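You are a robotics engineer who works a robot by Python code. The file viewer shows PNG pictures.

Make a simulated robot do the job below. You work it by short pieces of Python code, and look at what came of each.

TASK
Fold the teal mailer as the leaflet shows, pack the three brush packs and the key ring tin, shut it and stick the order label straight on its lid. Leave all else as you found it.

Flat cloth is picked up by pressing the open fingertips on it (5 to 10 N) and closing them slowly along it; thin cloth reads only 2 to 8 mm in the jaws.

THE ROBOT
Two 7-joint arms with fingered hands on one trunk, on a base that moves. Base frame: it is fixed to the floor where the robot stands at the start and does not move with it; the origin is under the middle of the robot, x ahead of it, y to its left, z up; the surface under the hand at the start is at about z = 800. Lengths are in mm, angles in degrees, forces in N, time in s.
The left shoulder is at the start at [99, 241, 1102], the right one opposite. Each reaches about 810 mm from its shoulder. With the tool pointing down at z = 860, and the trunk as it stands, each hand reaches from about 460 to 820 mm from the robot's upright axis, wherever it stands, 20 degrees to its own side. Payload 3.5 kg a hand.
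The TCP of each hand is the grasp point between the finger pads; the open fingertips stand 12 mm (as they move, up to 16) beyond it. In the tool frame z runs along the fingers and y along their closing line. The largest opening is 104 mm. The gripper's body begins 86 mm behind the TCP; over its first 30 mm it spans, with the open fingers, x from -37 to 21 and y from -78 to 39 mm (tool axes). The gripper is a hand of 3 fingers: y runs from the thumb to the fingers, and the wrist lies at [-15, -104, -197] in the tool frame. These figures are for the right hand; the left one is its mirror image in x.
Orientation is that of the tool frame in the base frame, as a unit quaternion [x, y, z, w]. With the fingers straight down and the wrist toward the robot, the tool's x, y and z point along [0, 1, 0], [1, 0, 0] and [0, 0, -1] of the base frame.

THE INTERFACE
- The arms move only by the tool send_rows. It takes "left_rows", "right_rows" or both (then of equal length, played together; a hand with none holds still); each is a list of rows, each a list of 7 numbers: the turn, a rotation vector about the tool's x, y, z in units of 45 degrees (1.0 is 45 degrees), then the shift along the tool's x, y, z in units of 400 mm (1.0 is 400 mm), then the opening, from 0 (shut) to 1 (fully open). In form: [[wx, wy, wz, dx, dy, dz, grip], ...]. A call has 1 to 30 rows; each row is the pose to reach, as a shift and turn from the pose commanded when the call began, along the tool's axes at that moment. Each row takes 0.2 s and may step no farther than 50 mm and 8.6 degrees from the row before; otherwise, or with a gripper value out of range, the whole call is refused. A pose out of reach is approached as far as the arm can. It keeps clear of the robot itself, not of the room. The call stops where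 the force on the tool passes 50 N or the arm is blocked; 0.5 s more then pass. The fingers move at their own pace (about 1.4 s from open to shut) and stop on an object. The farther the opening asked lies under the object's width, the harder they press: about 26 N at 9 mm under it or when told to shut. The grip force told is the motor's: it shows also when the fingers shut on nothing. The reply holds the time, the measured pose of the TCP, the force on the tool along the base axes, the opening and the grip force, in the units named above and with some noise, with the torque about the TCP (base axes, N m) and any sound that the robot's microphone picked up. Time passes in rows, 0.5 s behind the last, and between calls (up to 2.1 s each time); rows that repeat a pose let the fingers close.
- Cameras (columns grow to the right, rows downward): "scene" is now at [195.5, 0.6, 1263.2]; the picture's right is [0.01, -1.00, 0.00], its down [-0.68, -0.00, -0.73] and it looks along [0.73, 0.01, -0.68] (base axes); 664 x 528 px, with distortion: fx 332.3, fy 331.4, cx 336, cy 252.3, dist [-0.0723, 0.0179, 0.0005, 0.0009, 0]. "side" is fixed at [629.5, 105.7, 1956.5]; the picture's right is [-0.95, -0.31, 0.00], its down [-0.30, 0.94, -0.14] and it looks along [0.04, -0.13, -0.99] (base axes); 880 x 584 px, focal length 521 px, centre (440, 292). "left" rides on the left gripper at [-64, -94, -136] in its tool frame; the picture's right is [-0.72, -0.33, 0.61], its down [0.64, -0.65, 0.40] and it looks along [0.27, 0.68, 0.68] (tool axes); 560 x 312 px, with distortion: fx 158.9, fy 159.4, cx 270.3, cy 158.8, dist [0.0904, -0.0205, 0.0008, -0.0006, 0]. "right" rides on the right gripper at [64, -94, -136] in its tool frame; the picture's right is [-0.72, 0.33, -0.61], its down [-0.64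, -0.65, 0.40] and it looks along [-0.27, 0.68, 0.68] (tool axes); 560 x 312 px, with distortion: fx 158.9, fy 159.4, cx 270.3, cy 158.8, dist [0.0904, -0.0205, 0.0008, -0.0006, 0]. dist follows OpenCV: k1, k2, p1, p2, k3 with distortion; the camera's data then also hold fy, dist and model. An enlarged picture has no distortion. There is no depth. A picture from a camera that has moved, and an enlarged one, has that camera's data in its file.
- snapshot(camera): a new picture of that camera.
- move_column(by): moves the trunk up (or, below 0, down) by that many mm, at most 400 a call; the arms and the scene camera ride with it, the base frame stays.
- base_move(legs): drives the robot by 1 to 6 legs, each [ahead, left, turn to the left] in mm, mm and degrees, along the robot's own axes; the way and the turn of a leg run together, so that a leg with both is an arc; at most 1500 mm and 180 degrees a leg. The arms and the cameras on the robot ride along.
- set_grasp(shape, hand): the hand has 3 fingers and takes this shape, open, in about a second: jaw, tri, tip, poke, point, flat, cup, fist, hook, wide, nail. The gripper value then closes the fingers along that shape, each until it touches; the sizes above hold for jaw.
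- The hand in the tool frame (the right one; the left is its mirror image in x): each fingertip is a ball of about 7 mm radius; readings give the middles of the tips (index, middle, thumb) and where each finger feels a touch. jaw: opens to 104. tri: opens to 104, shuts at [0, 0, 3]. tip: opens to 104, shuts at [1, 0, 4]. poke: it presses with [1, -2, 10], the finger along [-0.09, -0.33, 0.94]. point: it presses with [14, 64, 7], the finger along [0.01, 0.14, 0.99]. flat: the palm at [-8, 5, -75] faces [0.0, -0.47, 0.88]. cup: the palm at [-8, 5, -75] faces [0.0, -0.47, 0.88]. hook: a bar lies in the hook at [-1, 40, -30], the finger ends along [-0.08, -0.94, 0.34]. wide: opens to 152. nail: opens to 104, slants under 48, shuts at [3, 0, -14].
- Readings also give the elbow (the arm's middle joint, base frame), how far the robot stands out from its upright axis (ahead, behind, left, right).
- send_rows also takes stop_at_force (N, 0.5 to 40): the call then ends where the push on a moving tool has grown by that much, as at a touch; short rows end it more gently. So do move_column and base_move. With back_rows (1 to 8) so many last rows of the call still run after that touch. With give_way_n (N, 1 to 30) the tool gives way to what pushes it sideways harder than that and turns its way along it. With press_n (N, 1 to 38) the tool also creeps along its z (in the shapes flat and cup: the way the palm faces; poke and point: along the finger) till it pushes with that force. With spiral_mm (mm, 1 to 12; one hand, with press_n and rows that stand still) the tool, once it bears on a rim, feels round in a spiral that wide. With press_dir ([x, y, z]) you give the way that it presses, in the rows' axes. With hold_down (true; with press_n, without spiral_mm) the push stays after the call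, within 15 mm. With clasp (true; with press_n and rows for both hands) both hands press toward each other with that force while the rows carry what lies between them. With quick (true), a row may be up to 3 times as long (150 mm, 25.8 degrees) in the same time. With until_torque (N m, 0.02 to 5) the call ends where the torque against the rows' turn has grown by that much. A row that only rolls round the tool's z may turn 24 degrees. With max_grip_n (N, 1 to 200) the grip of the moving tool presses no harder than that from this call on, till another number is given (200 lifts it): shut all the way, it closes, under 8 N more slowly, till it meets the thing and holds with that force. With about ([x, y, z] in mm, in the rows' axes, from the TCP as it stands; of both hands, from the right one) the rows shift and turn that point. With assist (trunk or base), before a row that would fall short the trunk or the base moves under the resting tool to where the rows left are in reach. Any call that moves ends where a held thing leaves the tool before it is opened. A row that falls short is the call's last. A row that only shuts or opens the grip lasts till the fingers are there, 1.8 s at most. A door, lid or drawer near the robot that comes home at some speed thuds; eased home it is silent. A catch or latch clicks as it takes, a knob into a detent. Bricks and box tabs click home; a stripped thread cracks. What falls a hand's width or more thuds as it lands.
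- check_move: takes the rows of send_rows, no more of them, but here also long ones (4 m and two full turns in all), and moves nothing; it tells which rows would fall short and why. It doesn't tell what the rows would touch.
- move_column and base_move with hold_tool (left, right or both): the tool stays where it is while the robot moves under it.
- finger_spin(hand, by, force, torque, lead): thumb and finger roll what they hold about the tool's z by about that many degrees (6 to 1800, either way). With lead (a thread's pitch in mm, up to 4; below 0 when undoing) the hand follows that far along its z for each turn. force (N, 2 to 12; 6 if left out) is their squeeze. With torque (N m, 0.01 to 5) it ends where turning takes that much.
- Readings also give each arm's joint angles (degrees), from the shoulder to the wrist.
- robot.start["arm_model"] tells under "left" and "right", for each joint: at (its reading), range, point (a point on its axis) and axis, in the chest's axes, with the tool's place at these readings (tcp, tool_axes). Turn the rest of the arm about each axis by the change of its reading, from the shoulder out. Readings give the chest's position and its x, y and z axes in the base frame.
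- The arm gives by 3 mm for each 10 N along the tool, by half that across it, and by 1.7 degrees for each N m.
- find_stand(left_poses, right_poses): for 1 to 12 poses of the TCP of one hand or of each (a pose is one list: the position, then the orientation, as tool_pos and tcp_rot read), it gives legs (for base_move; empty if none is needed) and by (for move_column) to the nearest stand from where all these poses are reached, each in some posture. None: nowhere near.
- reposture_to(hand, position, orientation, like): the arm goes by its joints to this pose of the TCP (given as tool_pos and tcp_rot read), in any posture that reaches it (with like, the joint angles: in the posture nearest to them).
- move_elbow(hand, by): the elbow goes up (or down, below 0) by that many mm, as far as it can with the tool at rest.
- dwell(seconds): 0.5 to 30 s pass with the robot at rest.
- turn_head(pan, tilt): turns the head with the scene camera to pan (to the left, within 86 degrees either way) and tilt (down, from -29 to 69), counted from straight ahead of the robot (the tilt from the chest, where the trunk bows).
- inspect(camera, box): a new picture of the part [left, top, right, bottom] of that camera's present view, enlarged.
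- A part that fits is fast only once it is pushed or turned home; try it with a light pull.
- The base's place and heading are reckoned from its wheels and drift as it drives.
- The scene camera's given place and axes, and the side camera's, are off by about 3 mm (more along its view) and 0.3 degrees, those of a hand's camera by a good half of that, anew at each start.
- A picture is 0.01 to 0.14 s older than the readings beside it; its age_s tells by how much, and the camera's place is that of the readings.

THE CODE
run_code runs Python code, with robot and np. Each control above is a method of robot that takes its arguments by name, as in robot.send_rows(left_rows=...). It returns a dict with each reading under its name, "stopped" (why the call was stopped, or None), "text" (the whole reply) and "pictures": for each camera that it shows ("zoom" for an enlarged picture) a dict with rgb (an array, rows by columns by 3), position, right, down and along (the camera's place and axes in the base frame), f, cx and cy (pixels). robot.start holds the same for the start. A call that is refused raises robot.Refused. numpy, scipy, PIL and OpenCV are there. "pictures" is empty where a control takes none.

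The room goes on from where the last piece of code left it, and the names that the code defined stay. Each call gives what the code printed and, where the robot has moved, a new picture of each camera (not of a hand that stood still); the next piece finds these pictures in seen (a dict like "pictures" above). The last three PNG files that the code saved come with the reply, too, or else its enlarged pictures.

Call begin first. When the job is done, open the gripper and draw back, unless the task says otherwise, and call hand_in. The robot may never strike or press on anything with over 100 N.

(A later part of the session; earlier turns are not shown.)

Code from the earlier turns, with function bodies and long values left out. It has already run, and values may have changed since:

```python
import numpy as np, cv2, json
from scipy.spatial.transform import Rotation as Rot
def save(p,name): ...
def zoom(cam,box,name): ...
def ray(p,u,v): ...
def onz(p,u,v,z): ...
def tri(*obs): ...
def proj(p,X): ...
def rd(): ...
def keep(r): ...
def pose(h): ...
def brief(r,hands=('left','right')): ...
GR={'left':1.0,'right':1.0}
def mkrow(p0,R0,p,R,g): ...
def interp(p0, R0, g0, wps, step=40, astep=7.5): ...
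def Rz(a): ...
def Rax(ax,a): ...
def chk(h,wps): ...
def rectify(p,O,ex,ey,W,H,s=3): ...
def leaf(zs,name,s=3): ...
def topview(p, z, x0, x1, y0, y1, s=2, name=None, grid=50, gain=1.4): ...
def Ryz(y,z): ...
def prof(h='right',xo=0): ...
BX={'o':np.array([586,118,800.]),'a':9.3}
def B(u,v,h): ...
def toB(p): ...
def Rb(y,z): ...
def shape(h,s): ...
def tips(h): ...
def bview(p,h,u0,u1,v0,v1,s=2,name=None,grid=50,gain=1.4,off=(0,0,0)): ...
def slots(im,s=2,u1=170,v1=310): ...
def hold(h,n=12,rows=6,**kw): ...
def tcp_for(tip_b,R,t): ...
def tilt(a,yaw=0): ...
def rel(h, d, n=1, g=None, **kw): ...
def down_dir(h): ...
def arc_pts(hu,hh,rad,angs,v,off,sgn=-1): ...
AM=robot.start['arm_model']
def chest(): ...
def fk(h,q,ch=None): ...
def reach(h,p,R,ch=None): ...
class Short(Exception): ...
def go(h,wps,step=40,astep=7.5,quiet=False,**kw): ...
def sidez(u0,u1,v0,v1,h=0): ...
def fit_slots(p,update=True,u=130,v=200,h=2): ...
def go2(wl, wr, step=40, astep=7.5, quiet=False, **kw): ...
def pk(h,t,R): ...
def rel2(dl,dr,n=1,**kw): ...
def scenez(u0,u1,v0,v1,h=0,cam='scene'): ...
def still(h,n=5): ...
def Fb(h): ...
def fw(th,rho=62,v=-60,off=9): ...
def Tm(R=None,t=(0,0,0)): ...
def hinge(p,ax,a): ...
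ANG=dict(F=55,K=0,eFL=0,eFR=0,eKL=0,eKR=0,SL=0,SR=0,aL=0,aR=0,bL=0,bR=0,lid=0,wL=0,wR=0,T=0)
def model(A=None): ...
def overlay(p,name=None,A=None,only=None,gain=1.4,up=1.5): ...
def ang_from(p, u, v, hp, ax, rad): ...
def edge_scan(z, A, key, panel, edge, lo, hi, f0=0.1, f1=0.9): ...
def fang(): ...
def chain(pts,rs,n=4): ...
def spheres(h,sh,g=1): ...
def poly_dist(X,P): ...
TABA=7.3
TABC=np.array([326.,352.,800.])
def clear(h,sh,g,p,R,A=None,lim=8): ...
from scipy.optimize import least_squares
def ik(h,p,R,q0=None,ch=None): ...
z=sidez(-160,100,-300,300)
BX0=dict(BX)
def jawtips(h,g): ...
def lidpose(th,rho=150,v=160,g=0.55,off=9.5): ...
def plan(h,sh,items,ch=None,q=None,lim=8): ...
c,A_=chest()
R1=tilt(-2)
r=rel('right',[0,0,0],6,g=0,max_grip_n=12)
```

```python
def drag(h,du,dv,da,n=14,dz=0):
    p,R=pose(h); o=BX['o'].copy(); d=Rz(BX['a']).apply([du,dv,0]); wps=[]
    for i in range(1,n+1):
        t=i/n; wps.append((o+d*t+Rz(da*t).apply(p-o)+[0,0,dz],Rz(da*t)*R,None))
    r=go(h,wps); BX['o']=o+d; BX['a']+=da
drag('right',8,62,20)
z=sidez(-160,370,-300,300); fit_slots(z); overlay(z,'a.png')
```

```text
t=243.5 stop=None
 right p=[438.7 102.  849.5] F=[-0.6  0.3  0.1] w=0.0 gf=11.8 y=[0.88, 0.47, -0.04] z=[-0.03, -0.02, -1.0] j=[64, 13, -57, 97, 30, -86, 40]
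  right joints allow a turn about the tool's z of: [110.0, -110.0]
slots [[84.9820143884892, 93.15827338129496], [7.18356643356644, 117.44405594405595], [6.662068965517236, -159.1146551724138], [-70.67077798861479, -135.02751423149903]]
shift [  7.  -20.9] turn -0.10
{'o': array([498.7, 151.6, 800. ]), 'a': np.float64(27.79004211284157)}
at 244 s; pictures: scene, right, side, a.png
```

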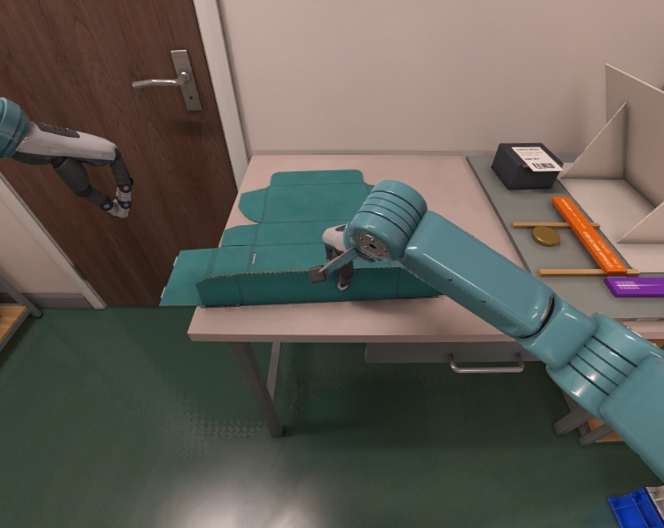

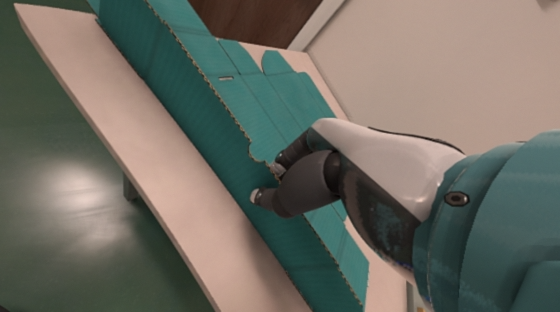

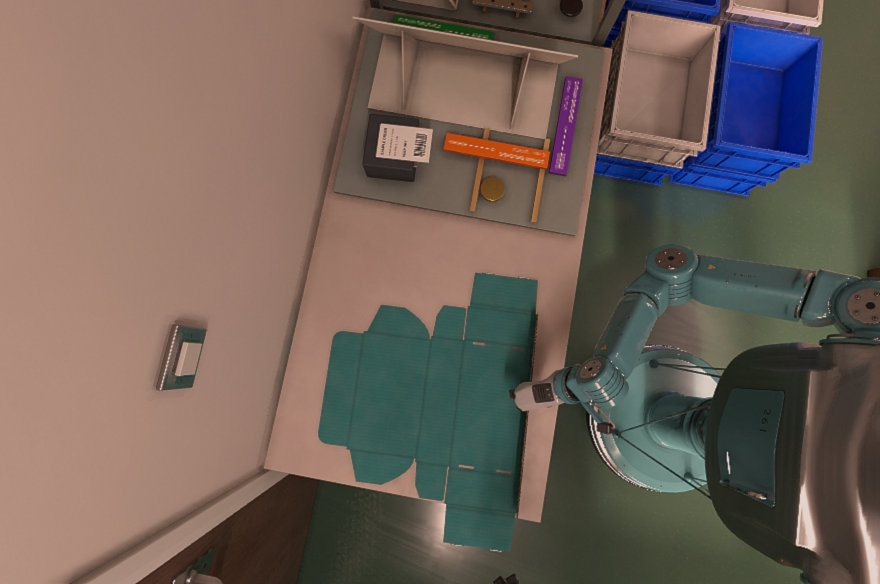

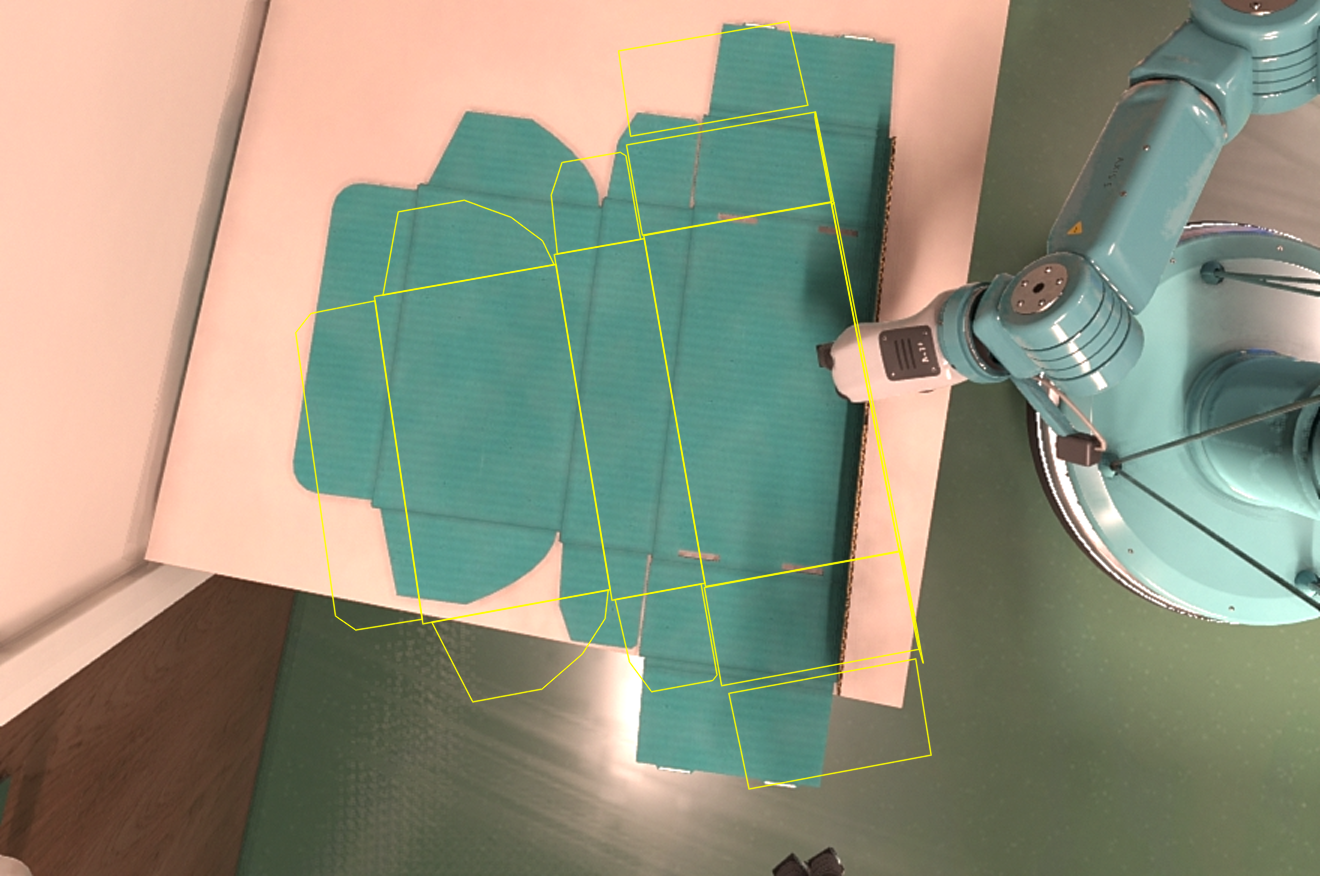

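```python
def fit_slots(p,update=True,u=150,v=220,h=2,quiet=False):
    im=bview(p,h,-u,u,-v,v,2,grid=0)
    m=(im[...,0].astype(int)>im[...,1]).astype(np.uint8)
    n,lab,st,c=cv2.connectedComponentsWithStats(m); S=[];D=[]
    for i in range(1,n):
        if not 250<st[i][4]<900: continue
        yy,xx=np.nonzero(lab==i); X=np.stack([u-yy/2,v-xx/2],1); w,V=np.linalg.eigh(np.cov(X.T))
        if 27<np.sqrt(12*w[1])<36 and np.sqrt(12*w[0])<7.5: S.append(X.mean(0)); D.append(np.degrees(np.arctan(V[1,1]/V[0,1])))
    S=np.array(S)
    if len(S)<2: print('slots?',S); return
    a0=np.median(D); Sr=Rz(-a0).apply(np.c_[S,np.zeros(len(S))])[:,:2]
    T=np.stack([np.sign(Sr[:,0]-((Sr[:,0].max()+Sr[:,0].min())/2 if np.ptp(Sr[:,0])>50 else 0))*40.6,np.sign(Sr[:,1])*132],1)
    a=S-S.mean(0);b=T-T.mean(0)
    ang=np.degrees(np.arctan2((b[:,0]*a[:,1]-b[:,1]*a[:,0]).sum(),(a*b).sum()))
    t=S.mean(0)-Rz(ang).apply([*T.mean(0),0])[:2]
    res=np.abs(Rz(ang).apply(np.c_[T,np.zeros(len(T))])[:,:2]+t-S).max()
    print(len(S),'slots: shift',t,'turn %.2f res %.1f'%(ang,res))
    if update and res<4: BX['o']=B(t[0],t[1],0); BX['a']+=ang
fit_slots(z); print(BX, tips('right'), toB(TABC))
RL=tilt(0,0)
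go('left',[(B(100,250,120),RL,0),(B(100,250,-4),RL,0)])
piv=np.array([-71,-37,0]); e0=np.array([88,250,-4])
go('left',[(B(*(piv+Rz(a).apply(e0-piv))),RL,0) for a in np.linspace(0,17,12)])
z=sidez(-160,370,-300,300); fit_slots(z); overlay(z,'a.png'); print(BX)
```

```text
4 slots: shift [-0.  0.] turn -17.13 res 0.2
{'o': array([498.7, 151.6, 800. ]), 'a': np.float64(10.664309838856639)} [[-65.6 -31.3  44.6]
 [-63.1 -46.7  46.5]
 [-77.1 -39.8  46.2]] [-132.6  228.9    0. ]
t=246.1 stop=None
 left p=[552.7 419.9 795.7] F=[ 0.6  1.  -0.6] w=0.0 gf=25.4 y=[0.98, 0.19, 0.0] z=[-0.0, 0.0, -1.0] j=[72, 32, -58, 59, 44, -56, 30]
  left joints allow a turn about the tool's z of: [40.0, -60.0]
t=248.8 stop=None
 left p=[441.6 429.9 797.2] F=[-0.6 -0.6 -0.4] w=0.0 gf=25.5 y=[0.98, 0.18, 0.0] z=[0.0, -0.0, -1.0] j=[59, 53, -57, 96, 41, -62, 46]
  left joints allow a turn about the tool's z of: [100.0, -120.0]
4 slots: shift [-14.5  18. ] turn 16.36 res 0.5
{'o': array([481.1, 166.7, 800. ]), 'a': np.float64(27.02328590851656)}
at 249 s; pictures: scene, left, side, a.png
```

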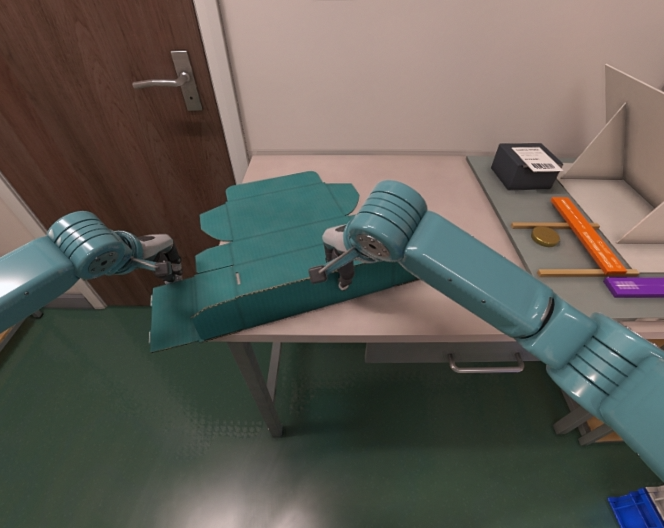

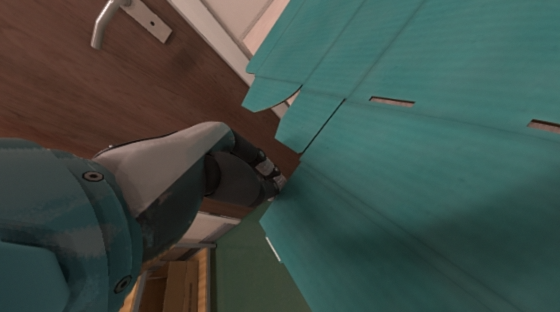

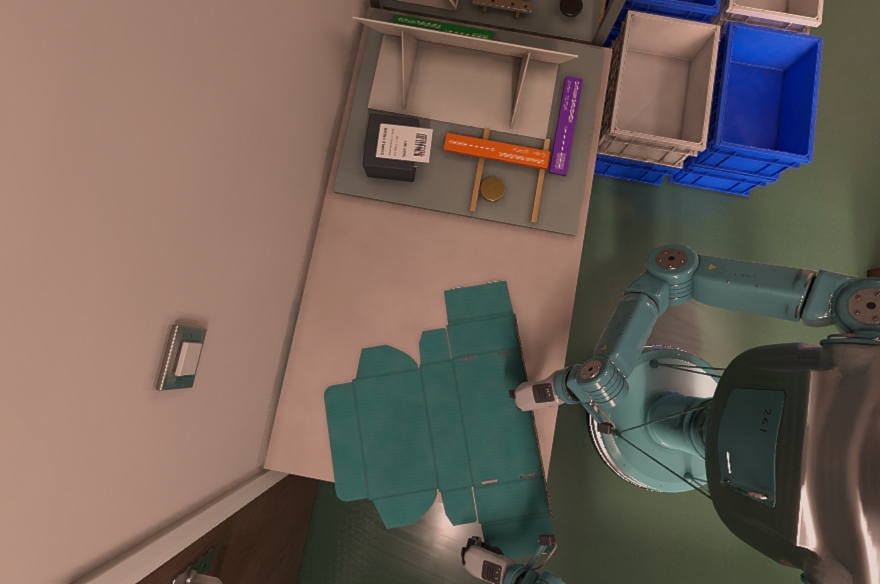

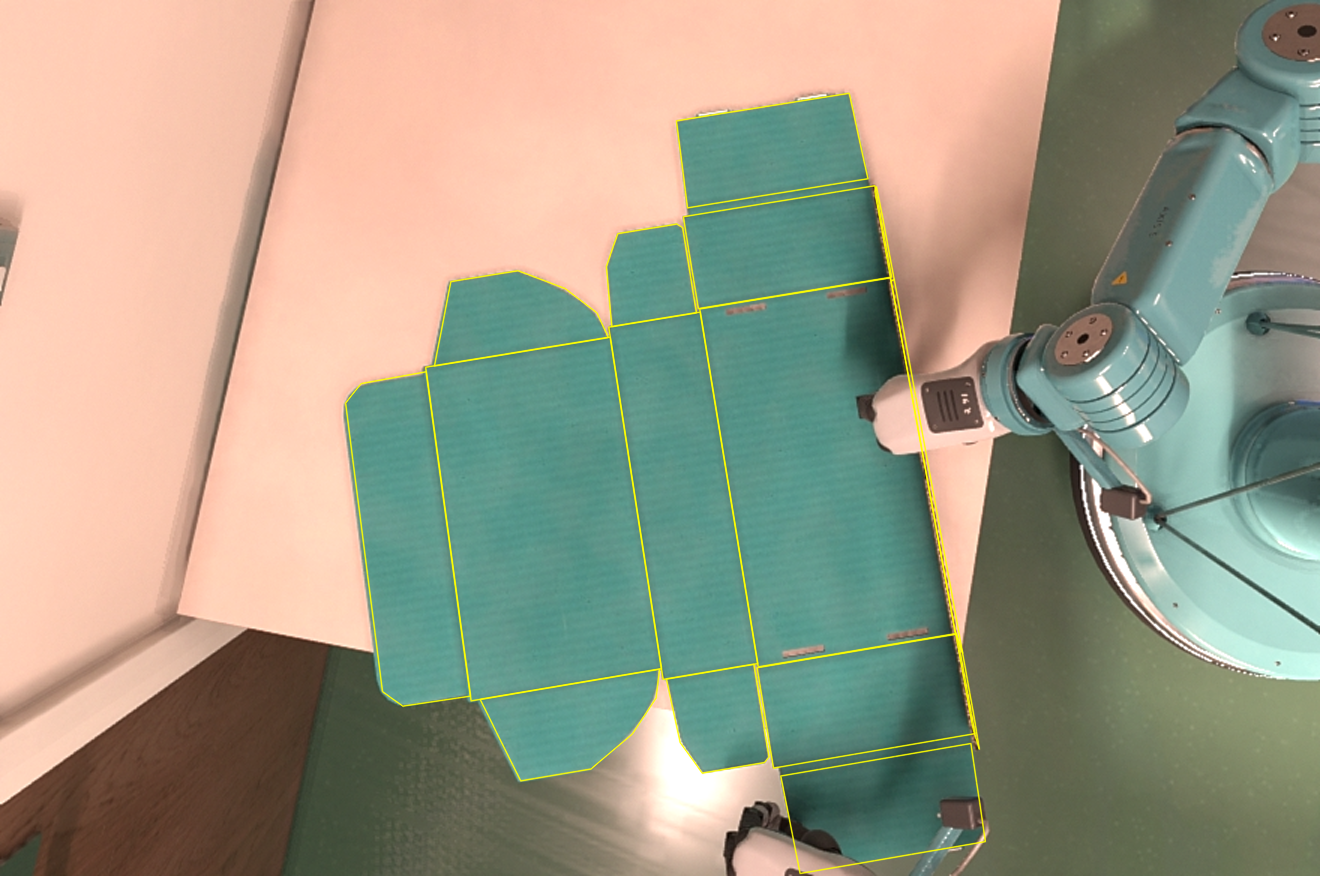

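```python
r=rel('left',[15,20,0],1); r=rel('left',[0,40,110],3)
r=rel('right',[0,0,0],4,g=0.35,max_grip_n=200); r=rel('right',[0,0,70],3)
z=sidez(-160,370,-300,300); fit_slots(z)
Rh=tilt(8,25)
plan('right','jaw',[('hold',(B(-12,10,13),Rh,0),dict(K=115))],lim=20)
plan('left','jaw',[(th,lidpose(th,rho=155,v=152),dict(K=th)) for th in (-3,0,20,45,70,90,115)]);
print(toB(pose('left')[0]),toB(lidpose(0,v=220)[0]))
```

```text
4 slots: shift [0.3 0.2] turn 0.39 res 0.9
hold reach 480 err 0 [65, 11, -63, 80, 41, -56, 15] ['palm/lid 11', 'thumb/floor -1', 'thumb/F 8', 'thumb/table 2', 'index/floor -0', 'index/lid 18', 'index/table 3', 'middle/floor -0', 'middle/lid 11', 'middle/table 3']
-3 reach 553 err 0 [56, 27, -30, 48, 79, -39, 97] ['index/wL -2', 'middle/table 2']
0 reach 548 err 0 [54, 27, -29, 51, 78, -37, 97] ['index/wL -2', 'middle/table 2']
20 reach 528 err 0 [49, 30, -24, 62, 82, -34, 86] ['index/wL -2', 'middle/wL 7']
45 reach 493 err 0 [41, 33, -18, 76, 86, -31, 74] ['index/wL -1', 'middle/wL 5']
70 reach 447 err 0 [31, 35, -12, 91, 88, -28, 62] ['index/wL -1', 'middle/wL 2']
90 reach 402 err 0 [22, 38, -9, 104, 85, -24, 58] ['index/wL 1', 'middle/wL 0']
115 reach 357 err 0 [8, 36, -5, 116, 87, -17, 38] ['index/wL 5', 'middle/wL 1']
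[101.  310.6 108.5] [204.4 215.7  19.9]
at 254 s; pictures: scene, right, left, side, 205_zoom.png
```

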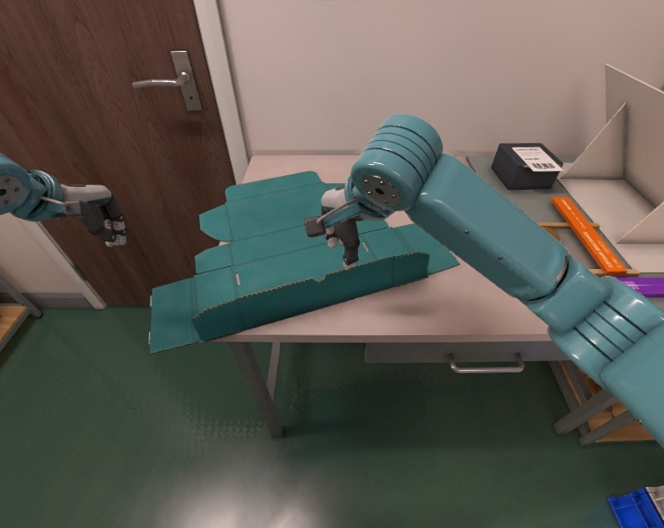

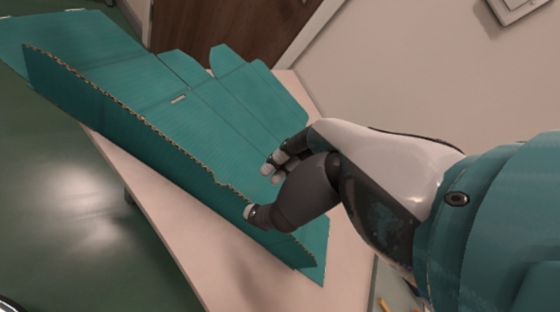

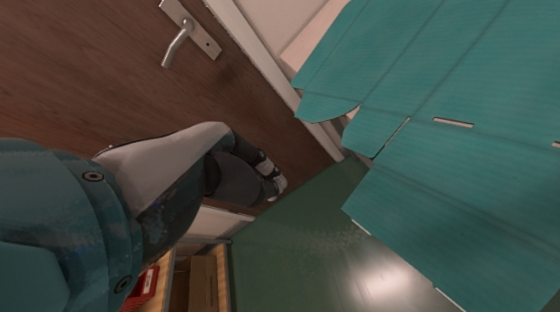

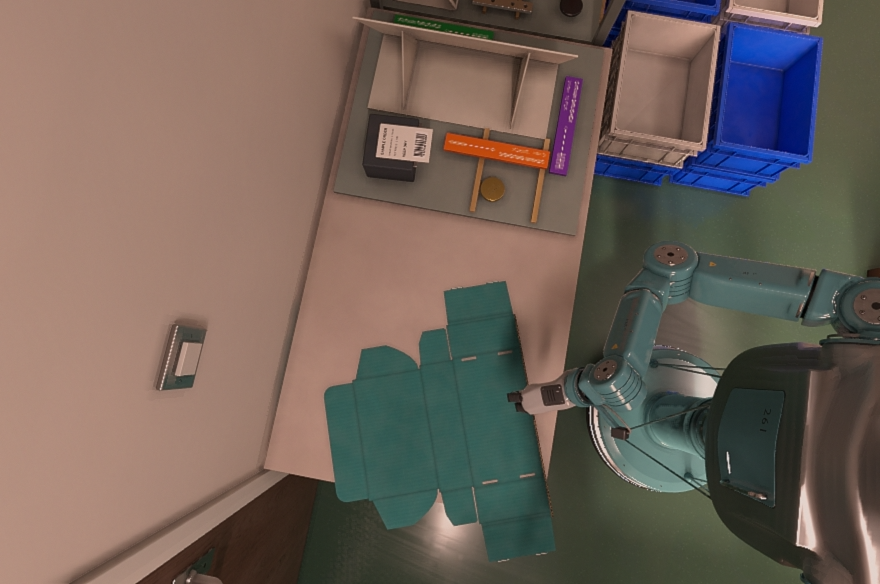

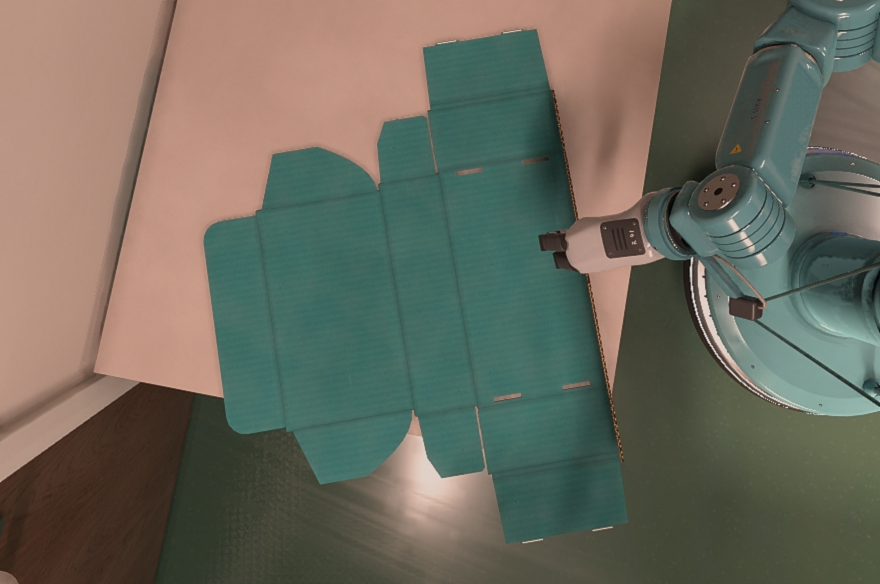

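```python
go('right',[(B(-12,25,118),Rh,0,8),(B(-12,25,25),Rh,0,5)],quiet=True)
go('right',[(B(-12,25,5),Rh,0,8)],stop_at_force=3,quiet=True)
hold('right',20,rows=8,press_dir=down_dir('right')); print(tips('right'))
w=lidpose(-2,rho=155,v=235)
go('left',[(w[0]+[0,0,70],w[1],w[2]),w])
go('left',[lidpose(-2,rho=155,v=157)+(6,)]); print(tips('left'))
```

```text
t=260.7 stop=None
 right p=[459.6 183.2 813.7] F=[-4.1 -5.7 18.9] w=0.0 gf=26.3 y=[0.6, 0.78, 0.15] z=[0.09, 0.12, -0.99] j=[62, 7, -59, 79, 37, -58, 12]
  right joints allow a turn about the tool's z of: [100.0, -60.0]
[[-12.8  31.6  10. ]
 [ -6.5  16.1  10.9]
 [-11.9  24.1  12.5]]
t=265.7 stop=None
 left p=[563.1 471.5 814.8] F=[-0.1 -0.5  0.5] w=56.2 gf=0.1 y=[0.31, 0.35, -0.88] z=[0.73, -0.68, -0.01] j=[53, 35, -26, 47, 91, -43, 84]
  left joints allow a turn about the tool's z of: [30.0, -20.0]
t=267.3 stop=None
 left p=[596.9 397.7 815.2] F=[0.2 0.3 0.3] w=56.2 gf=0.1 y=[0.31, 0.36, -0.88] z=[0.74, -0.67, -0.01] j=[56, 29, -35, 49, 83, -36, 97]
  left joints allow a turn about the tool's z of: [30.0, -20.0]
[[231.  156.  -14.2]
 [217.2 150.6 -21.4]
 [193.3 142.2  48.2]]
at 267 s; pictures: scene, right, left, side
```

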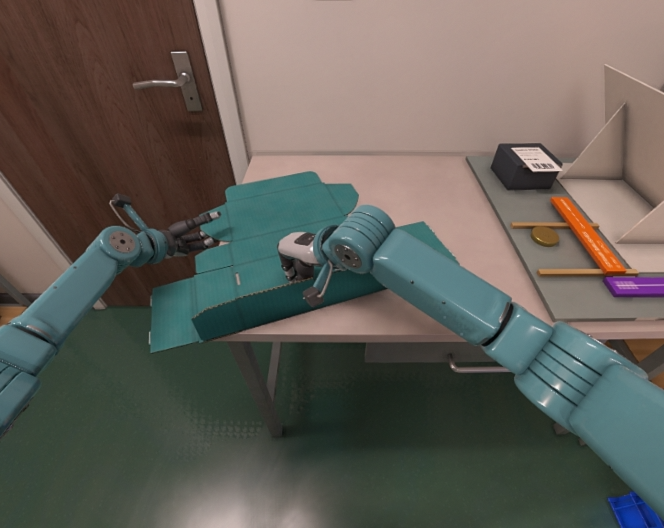

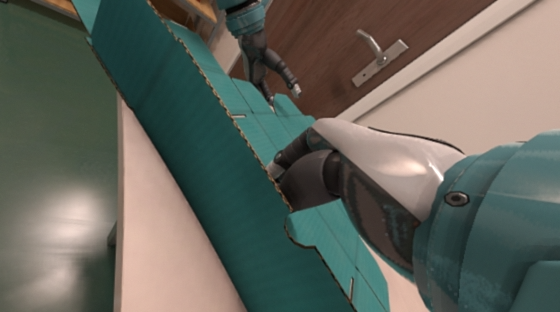

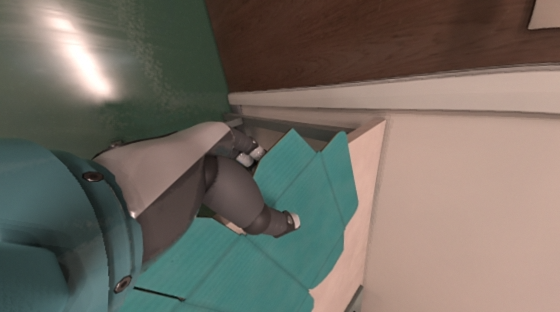

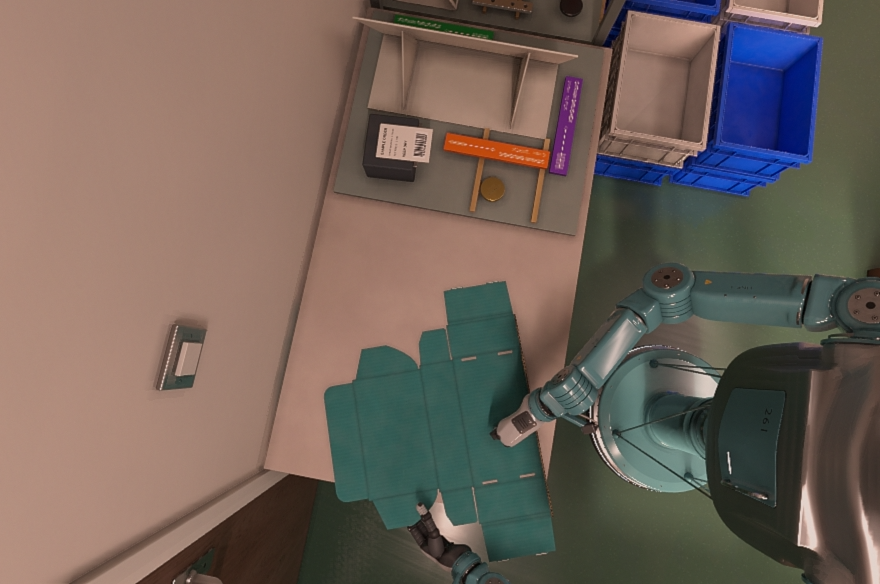

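```python
def lp(th,n=1): return lidpose(th,rho=np.interp(th,[0,30],[155,145]),v=np.interp(th,[0,8,20],[157,155,138]))+(n,)
go('left',[lp(a) for a in (0,2,4,6,8,10,12,14,17,20)]+[(None,None,None,4)],quiet=True); print(Fb('left'),Fb('right'))
go('left',[lp(a) for a in range(23,42,3)]+[(None,None,None,4)],quiet=True); print(Fb('left'),Fb('right'))
z=sidez(-160,370,-300,300,150); overlay(z,'a.png',dict(K=41))
```

```text
[ 1.9  1.2 -1.4] [-4.2 -2.9 19.4]
[ 2.1  1.  -2.2] [-4.4 -2.4 18.7]
at 273 s; pictures: scene, left, side, a.png
```

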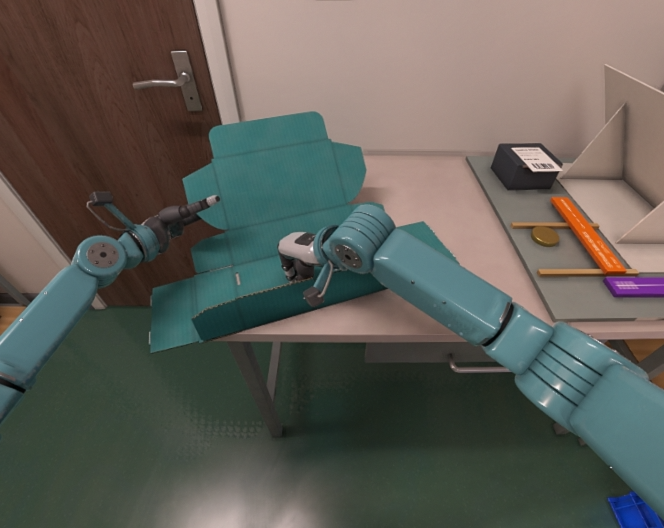

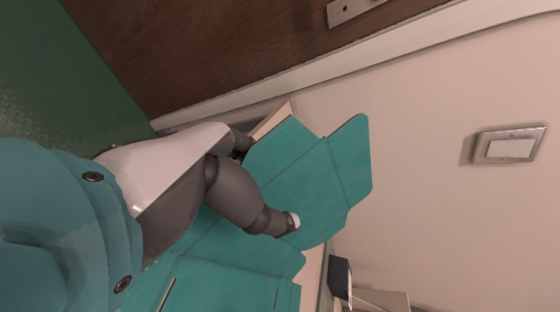

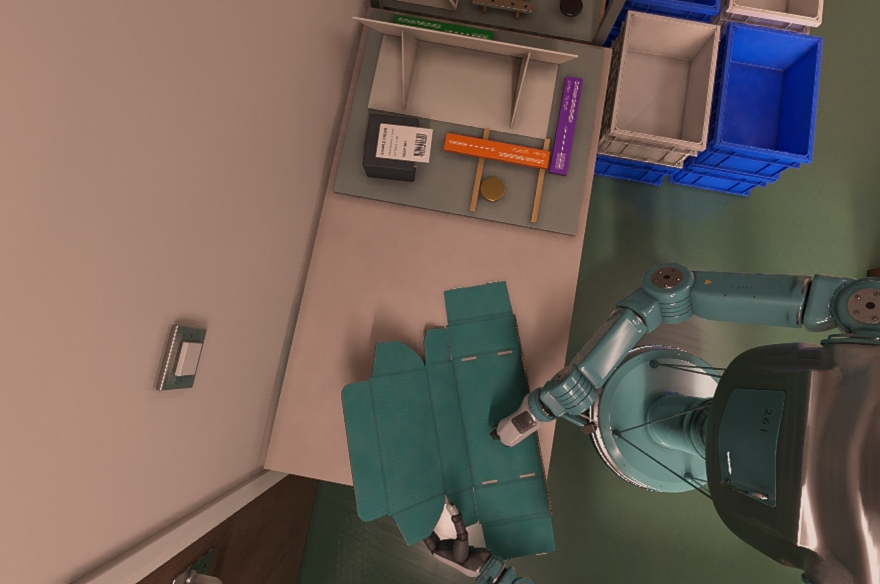

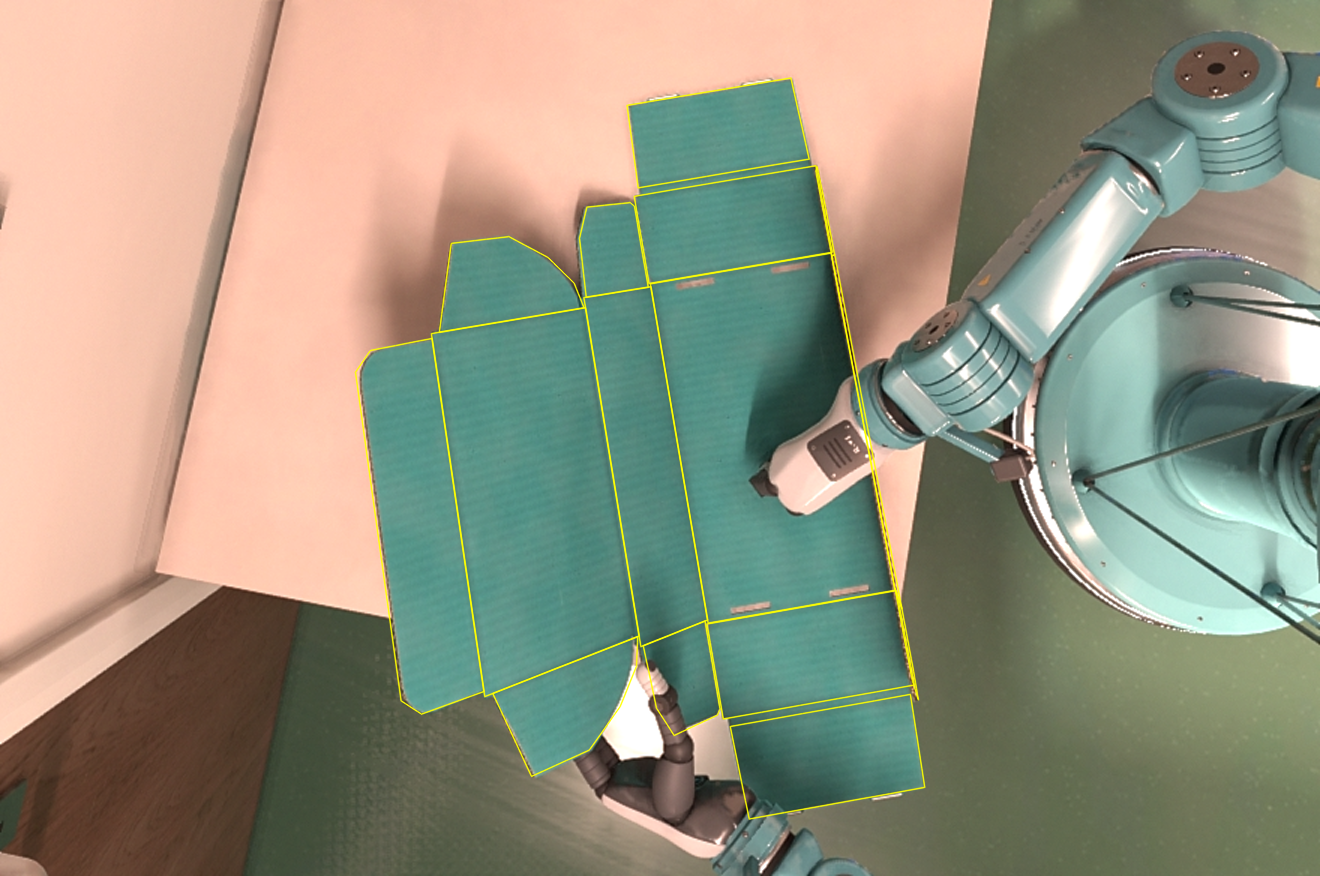

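```python
go('left',[lp(a) for a in range(44,91,3)]+[(None,None,None,4)],quiet=True); print(Fb('left'),Fb('right'))
go('left',[lp(a) for a in range(92,106,3)]+[(None,None,None,4)],quiet=True); print(Fb('left'),Fb('right'))
go('left',[lp(a) for a in range(107,114,3)]+[(None,None,None,4)],quiet=True); print(Fb('left'),Fb('right'))
z=sidez(-160,200,-300,300,280); overlay(z,'a.png',dict(K=113))
```

```text
[ 1.1 -0.8 -0.1] [-3.5 -1.3 18.8]
[0.6 0.9 0. ] [-3.6 -1.9 18.2]
[1.2 0.4 0.9] [-2.6 -1.1 19.1]
at 280 s; pictures: scene, left, side, a.png
```

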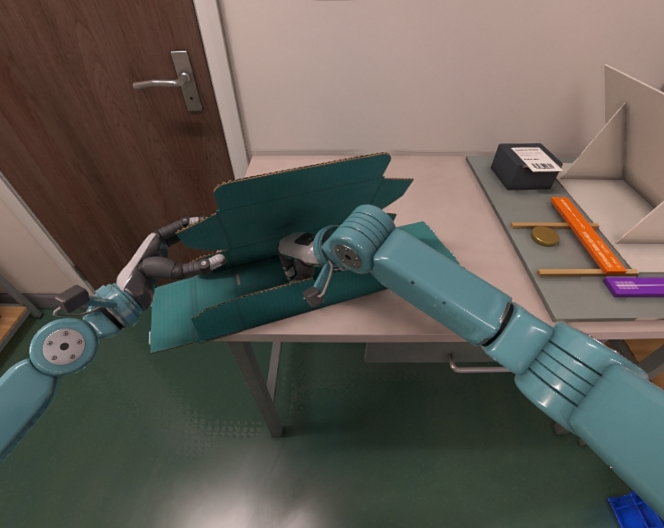

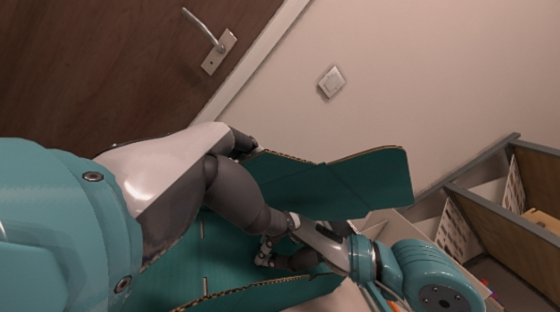

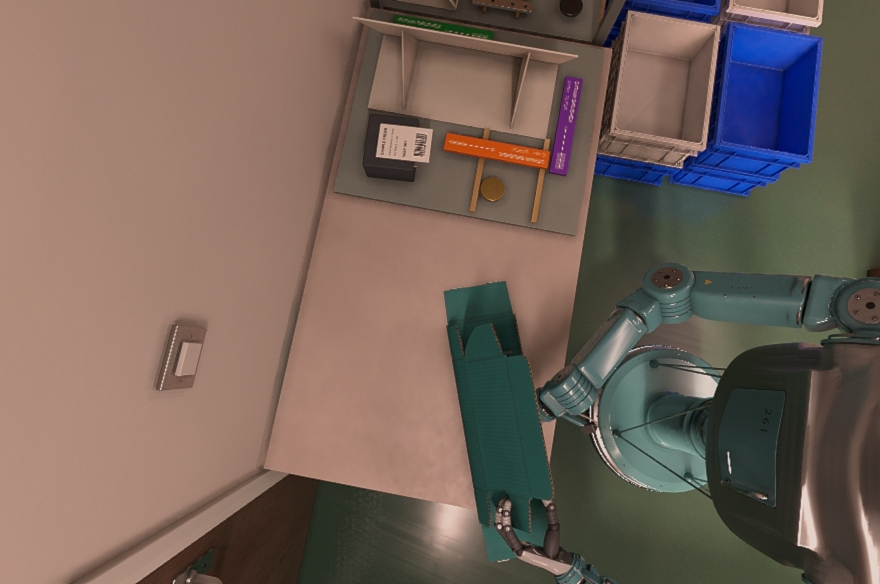

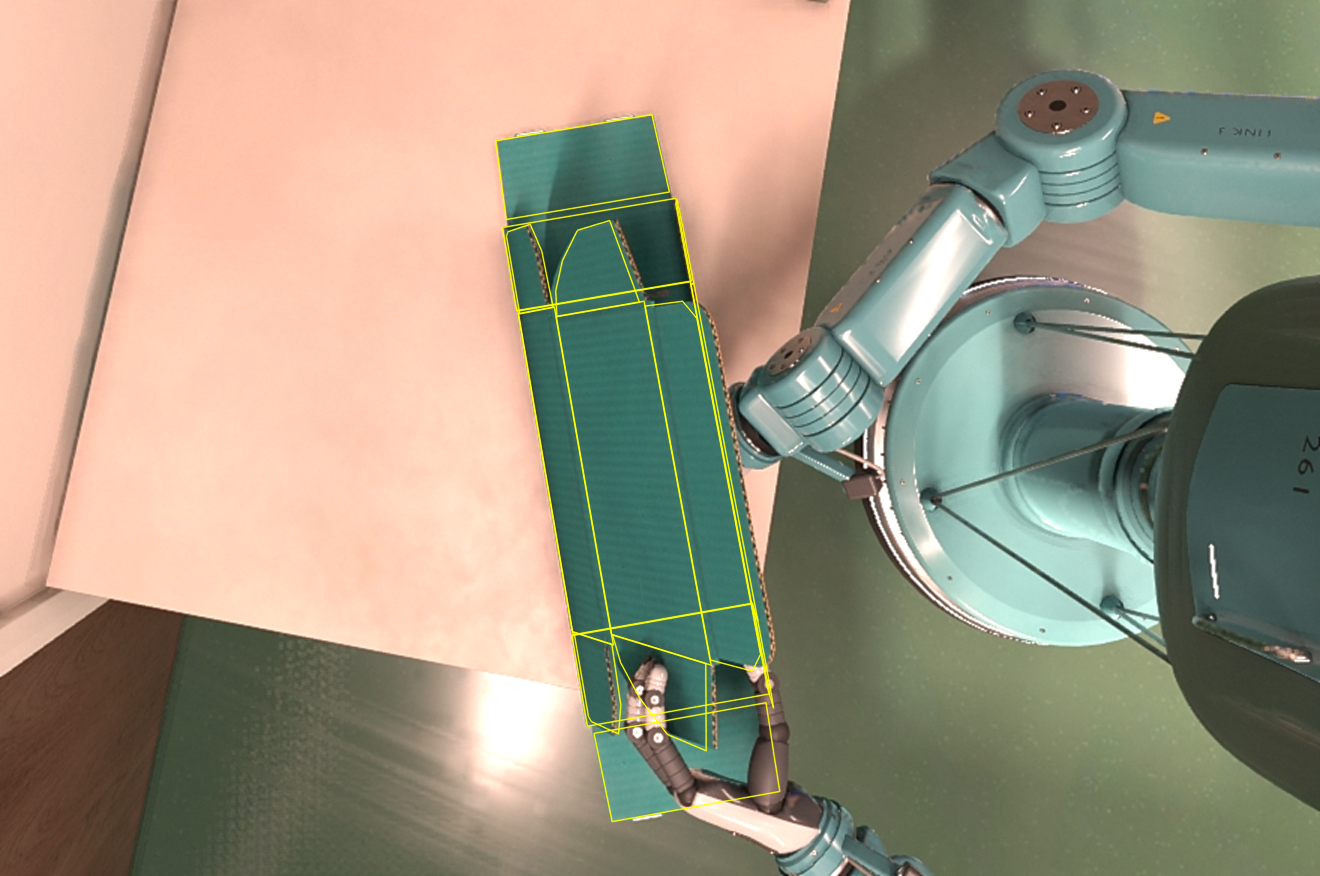

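```python
keep(robot.dwell(seconds=20)); print(Fb('left'))
go('left',[lp(a) for a in range(110,73,-4)]+[(None,None,None,4)],quiet=True); print(Fb('left'),Fb('right'))
z=sidez(-160,200,-300,300,280); overlay(z,'a.png',dict(K=85))
```

```text
[ 0.6 -0.4  0.4]
[0.3 1.7 0.4] [-3.  -1.6 20. ]
at 303 s; pictures: scene, left, side, a.png
```

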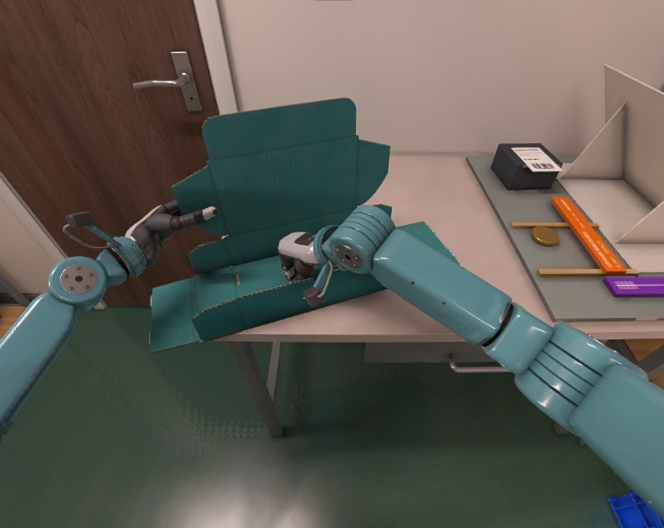

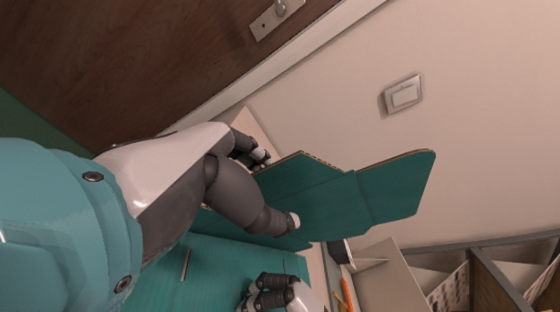

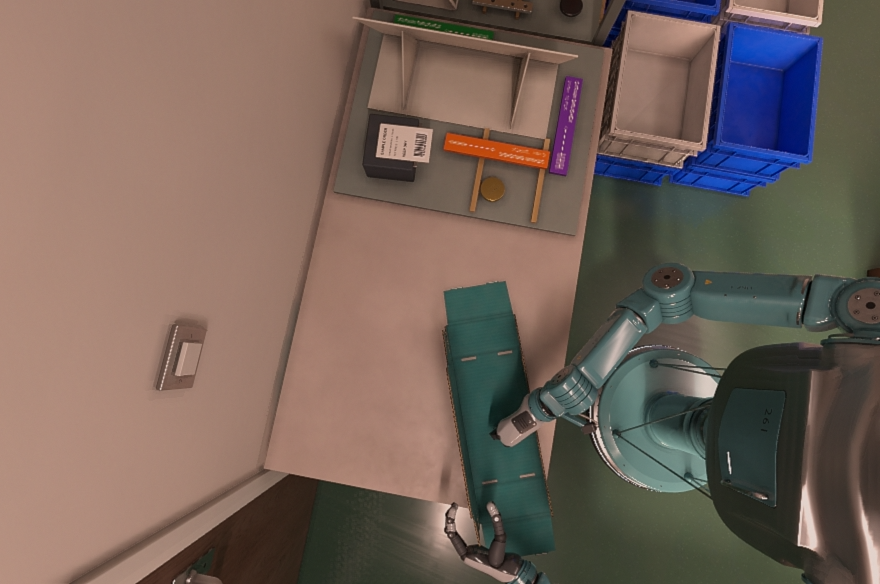

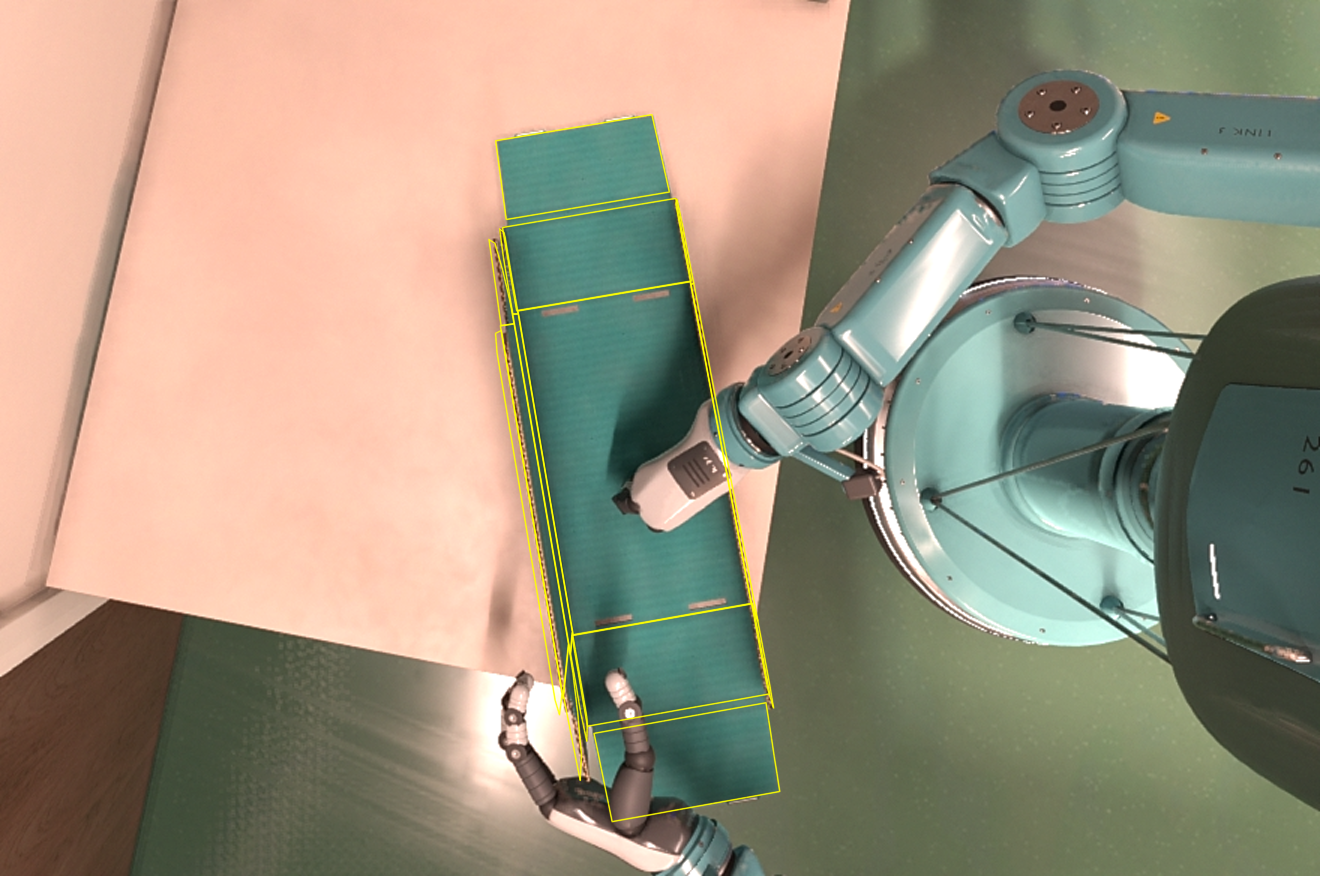

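```python
ANG.update(K=84,lid=3)
r=rel('left',[-10,90,0],3)
def hand_pts(h,sh,g,p,R,parts=None):
    S=np.concatenate([v for k,v in spheres(h,sh,g).items() if parts is None or k in parts])
    return Rz(-BX['a']).apply(p+R.apply(S[:,:3])-BX['o']),S[:,3]
def touch(h,sh,g,R,tip_b,panel,A,n,t=(0,0,3),parts=('thumb','index','middle'),extra=0):
    # come from 40 mm behind the panel along n until a finger meets it
    P=model(A)[panel]; n=np.array(n,float); p=tcp_for(np.array(tip_b)-40*n,R,t); nb=Rz(BX['a']).apply(n); s=0
    for i in range(60):
        X,rr=hand_pts(h,sh,g,p+nb*s,R,parts); d=(poly_dist(X,P)-rr-1.5).min()
        if d<0.1 or s>60: break
        s+=d
    return (p+nb*(s+extra),R,g)
def earpose(w,side,ang,rad=58,hh=46,tl=35,yaw=None):
    s=1 if side=='L' else -1; h='left' if s>0 else 'right'; key='e'+w+side
    P=model({key:ang})[key]; e=P[1]-P[0]; e/=np.linalg.norm(e); up=P[-1]-P[0]; up/=np.linalg.norm(up)
    P2=model({key:ang+1})[key]; n=P2[1]-P[1]; n/=np.linalg.norm(n)
    R=tilt(tl,-s*(yaw if yaw is not None else 70))
    return touch(h,'jaw',0,R,P[0]+e*rad+up*(hh-4.5),key,{key:ang},n)
plan('left','jaw',[(a,earpose('K','L',a),dict(eKL=a)) for a in (-5,0,20,45,70,90,120)]);
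plan('left','jaw',[(a,earpose('F','L',a),dict(eFL=a,eKL=85,F=90)) for a in (-5,0,20,45,70,90,120)]);
def fwin(a):
    t=np.radians(a); n=np.array([-np.sin(t),0,-np.cos(t)])
    return touch('left','jaw',0,tilt(25,-75),(-77-62*np.cos(t),115,1.5+62*np.sin(t)),'F',dict(F=a),n)
plan('left','jaw',[(a,fwin(a),dict(F=a)) for a in (100,85,68)]);
print(toB(pose('right')[0]))
```

```text
-5 reach 505 err 0 [43, 37, -16, 71, 102, -54, -67] ['thumb/eKL 0', 'index/eKL 2']
0 reach 498 err 0 [40, 35, -11, 74, 98, -57, -65] ['thumb/eKL 0', 'index/eKL 0']
20 reach 478 err 0 [35, 35, -7, 81, 95, -57, -61] ['thumb/eKL 7', 'index/eKL 0']
45 reach 453 err 0 [30, 35, -5, 89, 91, -56, -57] ['index/eKL 0']
70 reach 434 err 0 [27, 34, -5, 95, 87, -55, -52] ['index/eKL 0']
90 reach 425 err 0 [27, 32, -7, 98, 84, -53, -49] ['index/eKL 0', 'middle/eKL 3']
120 reach 425 err 0 [29, 29, -10, 98, 79, -52, -45] ['index/eKL 5', 'middle/eKL 0']
-5 reach 321 err 0 [-2, 52, -4, 125, 89, -32, -42] ['thumb/eFL 8', 'middle/eFL -7']
0 reach 326 err 0 [-2, 51, -3, 124, 89, -33, -43] ['middle/eFL -7']
20 reach 345 err 0 [2, 48, -3, 119, 92, -37, -46] ['index/eFL 7', 'middle/eFL -7']
45 reach 369 err 0 [9, 45, -5, 113, 92, -42, -48] ['index/eFL 4', 'middle/eFL -5']
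70 reach 388 err 0 [16, 41, -8, 108, 88, -44, -47] ['index/eFL -1', 'middle/eFL -3']
90 reach 397 err 0 [20, 38, -11, 106, 85, -44, -46] ['index/eFL 0', 'middle/eFL 4', 'middle/eKL 4']
120 reach 400 err 0 [23, 35, -14, 105, 79, -44, -42] ['index/eFL 3']
100 reach 371 err 0 [34, 45, -28, 112, 74, -47, -23] ['thumb/F 0', 'thumb/eFL -0', 'index/F 4']
85 reach 350 err 0 [32, 47, -28, 118, 71, -47, -19] ['thumb/F 0', 'thumb/eFL 0', 'index/F 3']
68 reach 330 err 0 [29, 47, -27, 122, 67, -47, -15] ['thumb/F 0', 'thumb/eFL 1', 'index/F 0']
[-10.6  25.9  14.1]
at 305 s; pictures: scene, left, side
```

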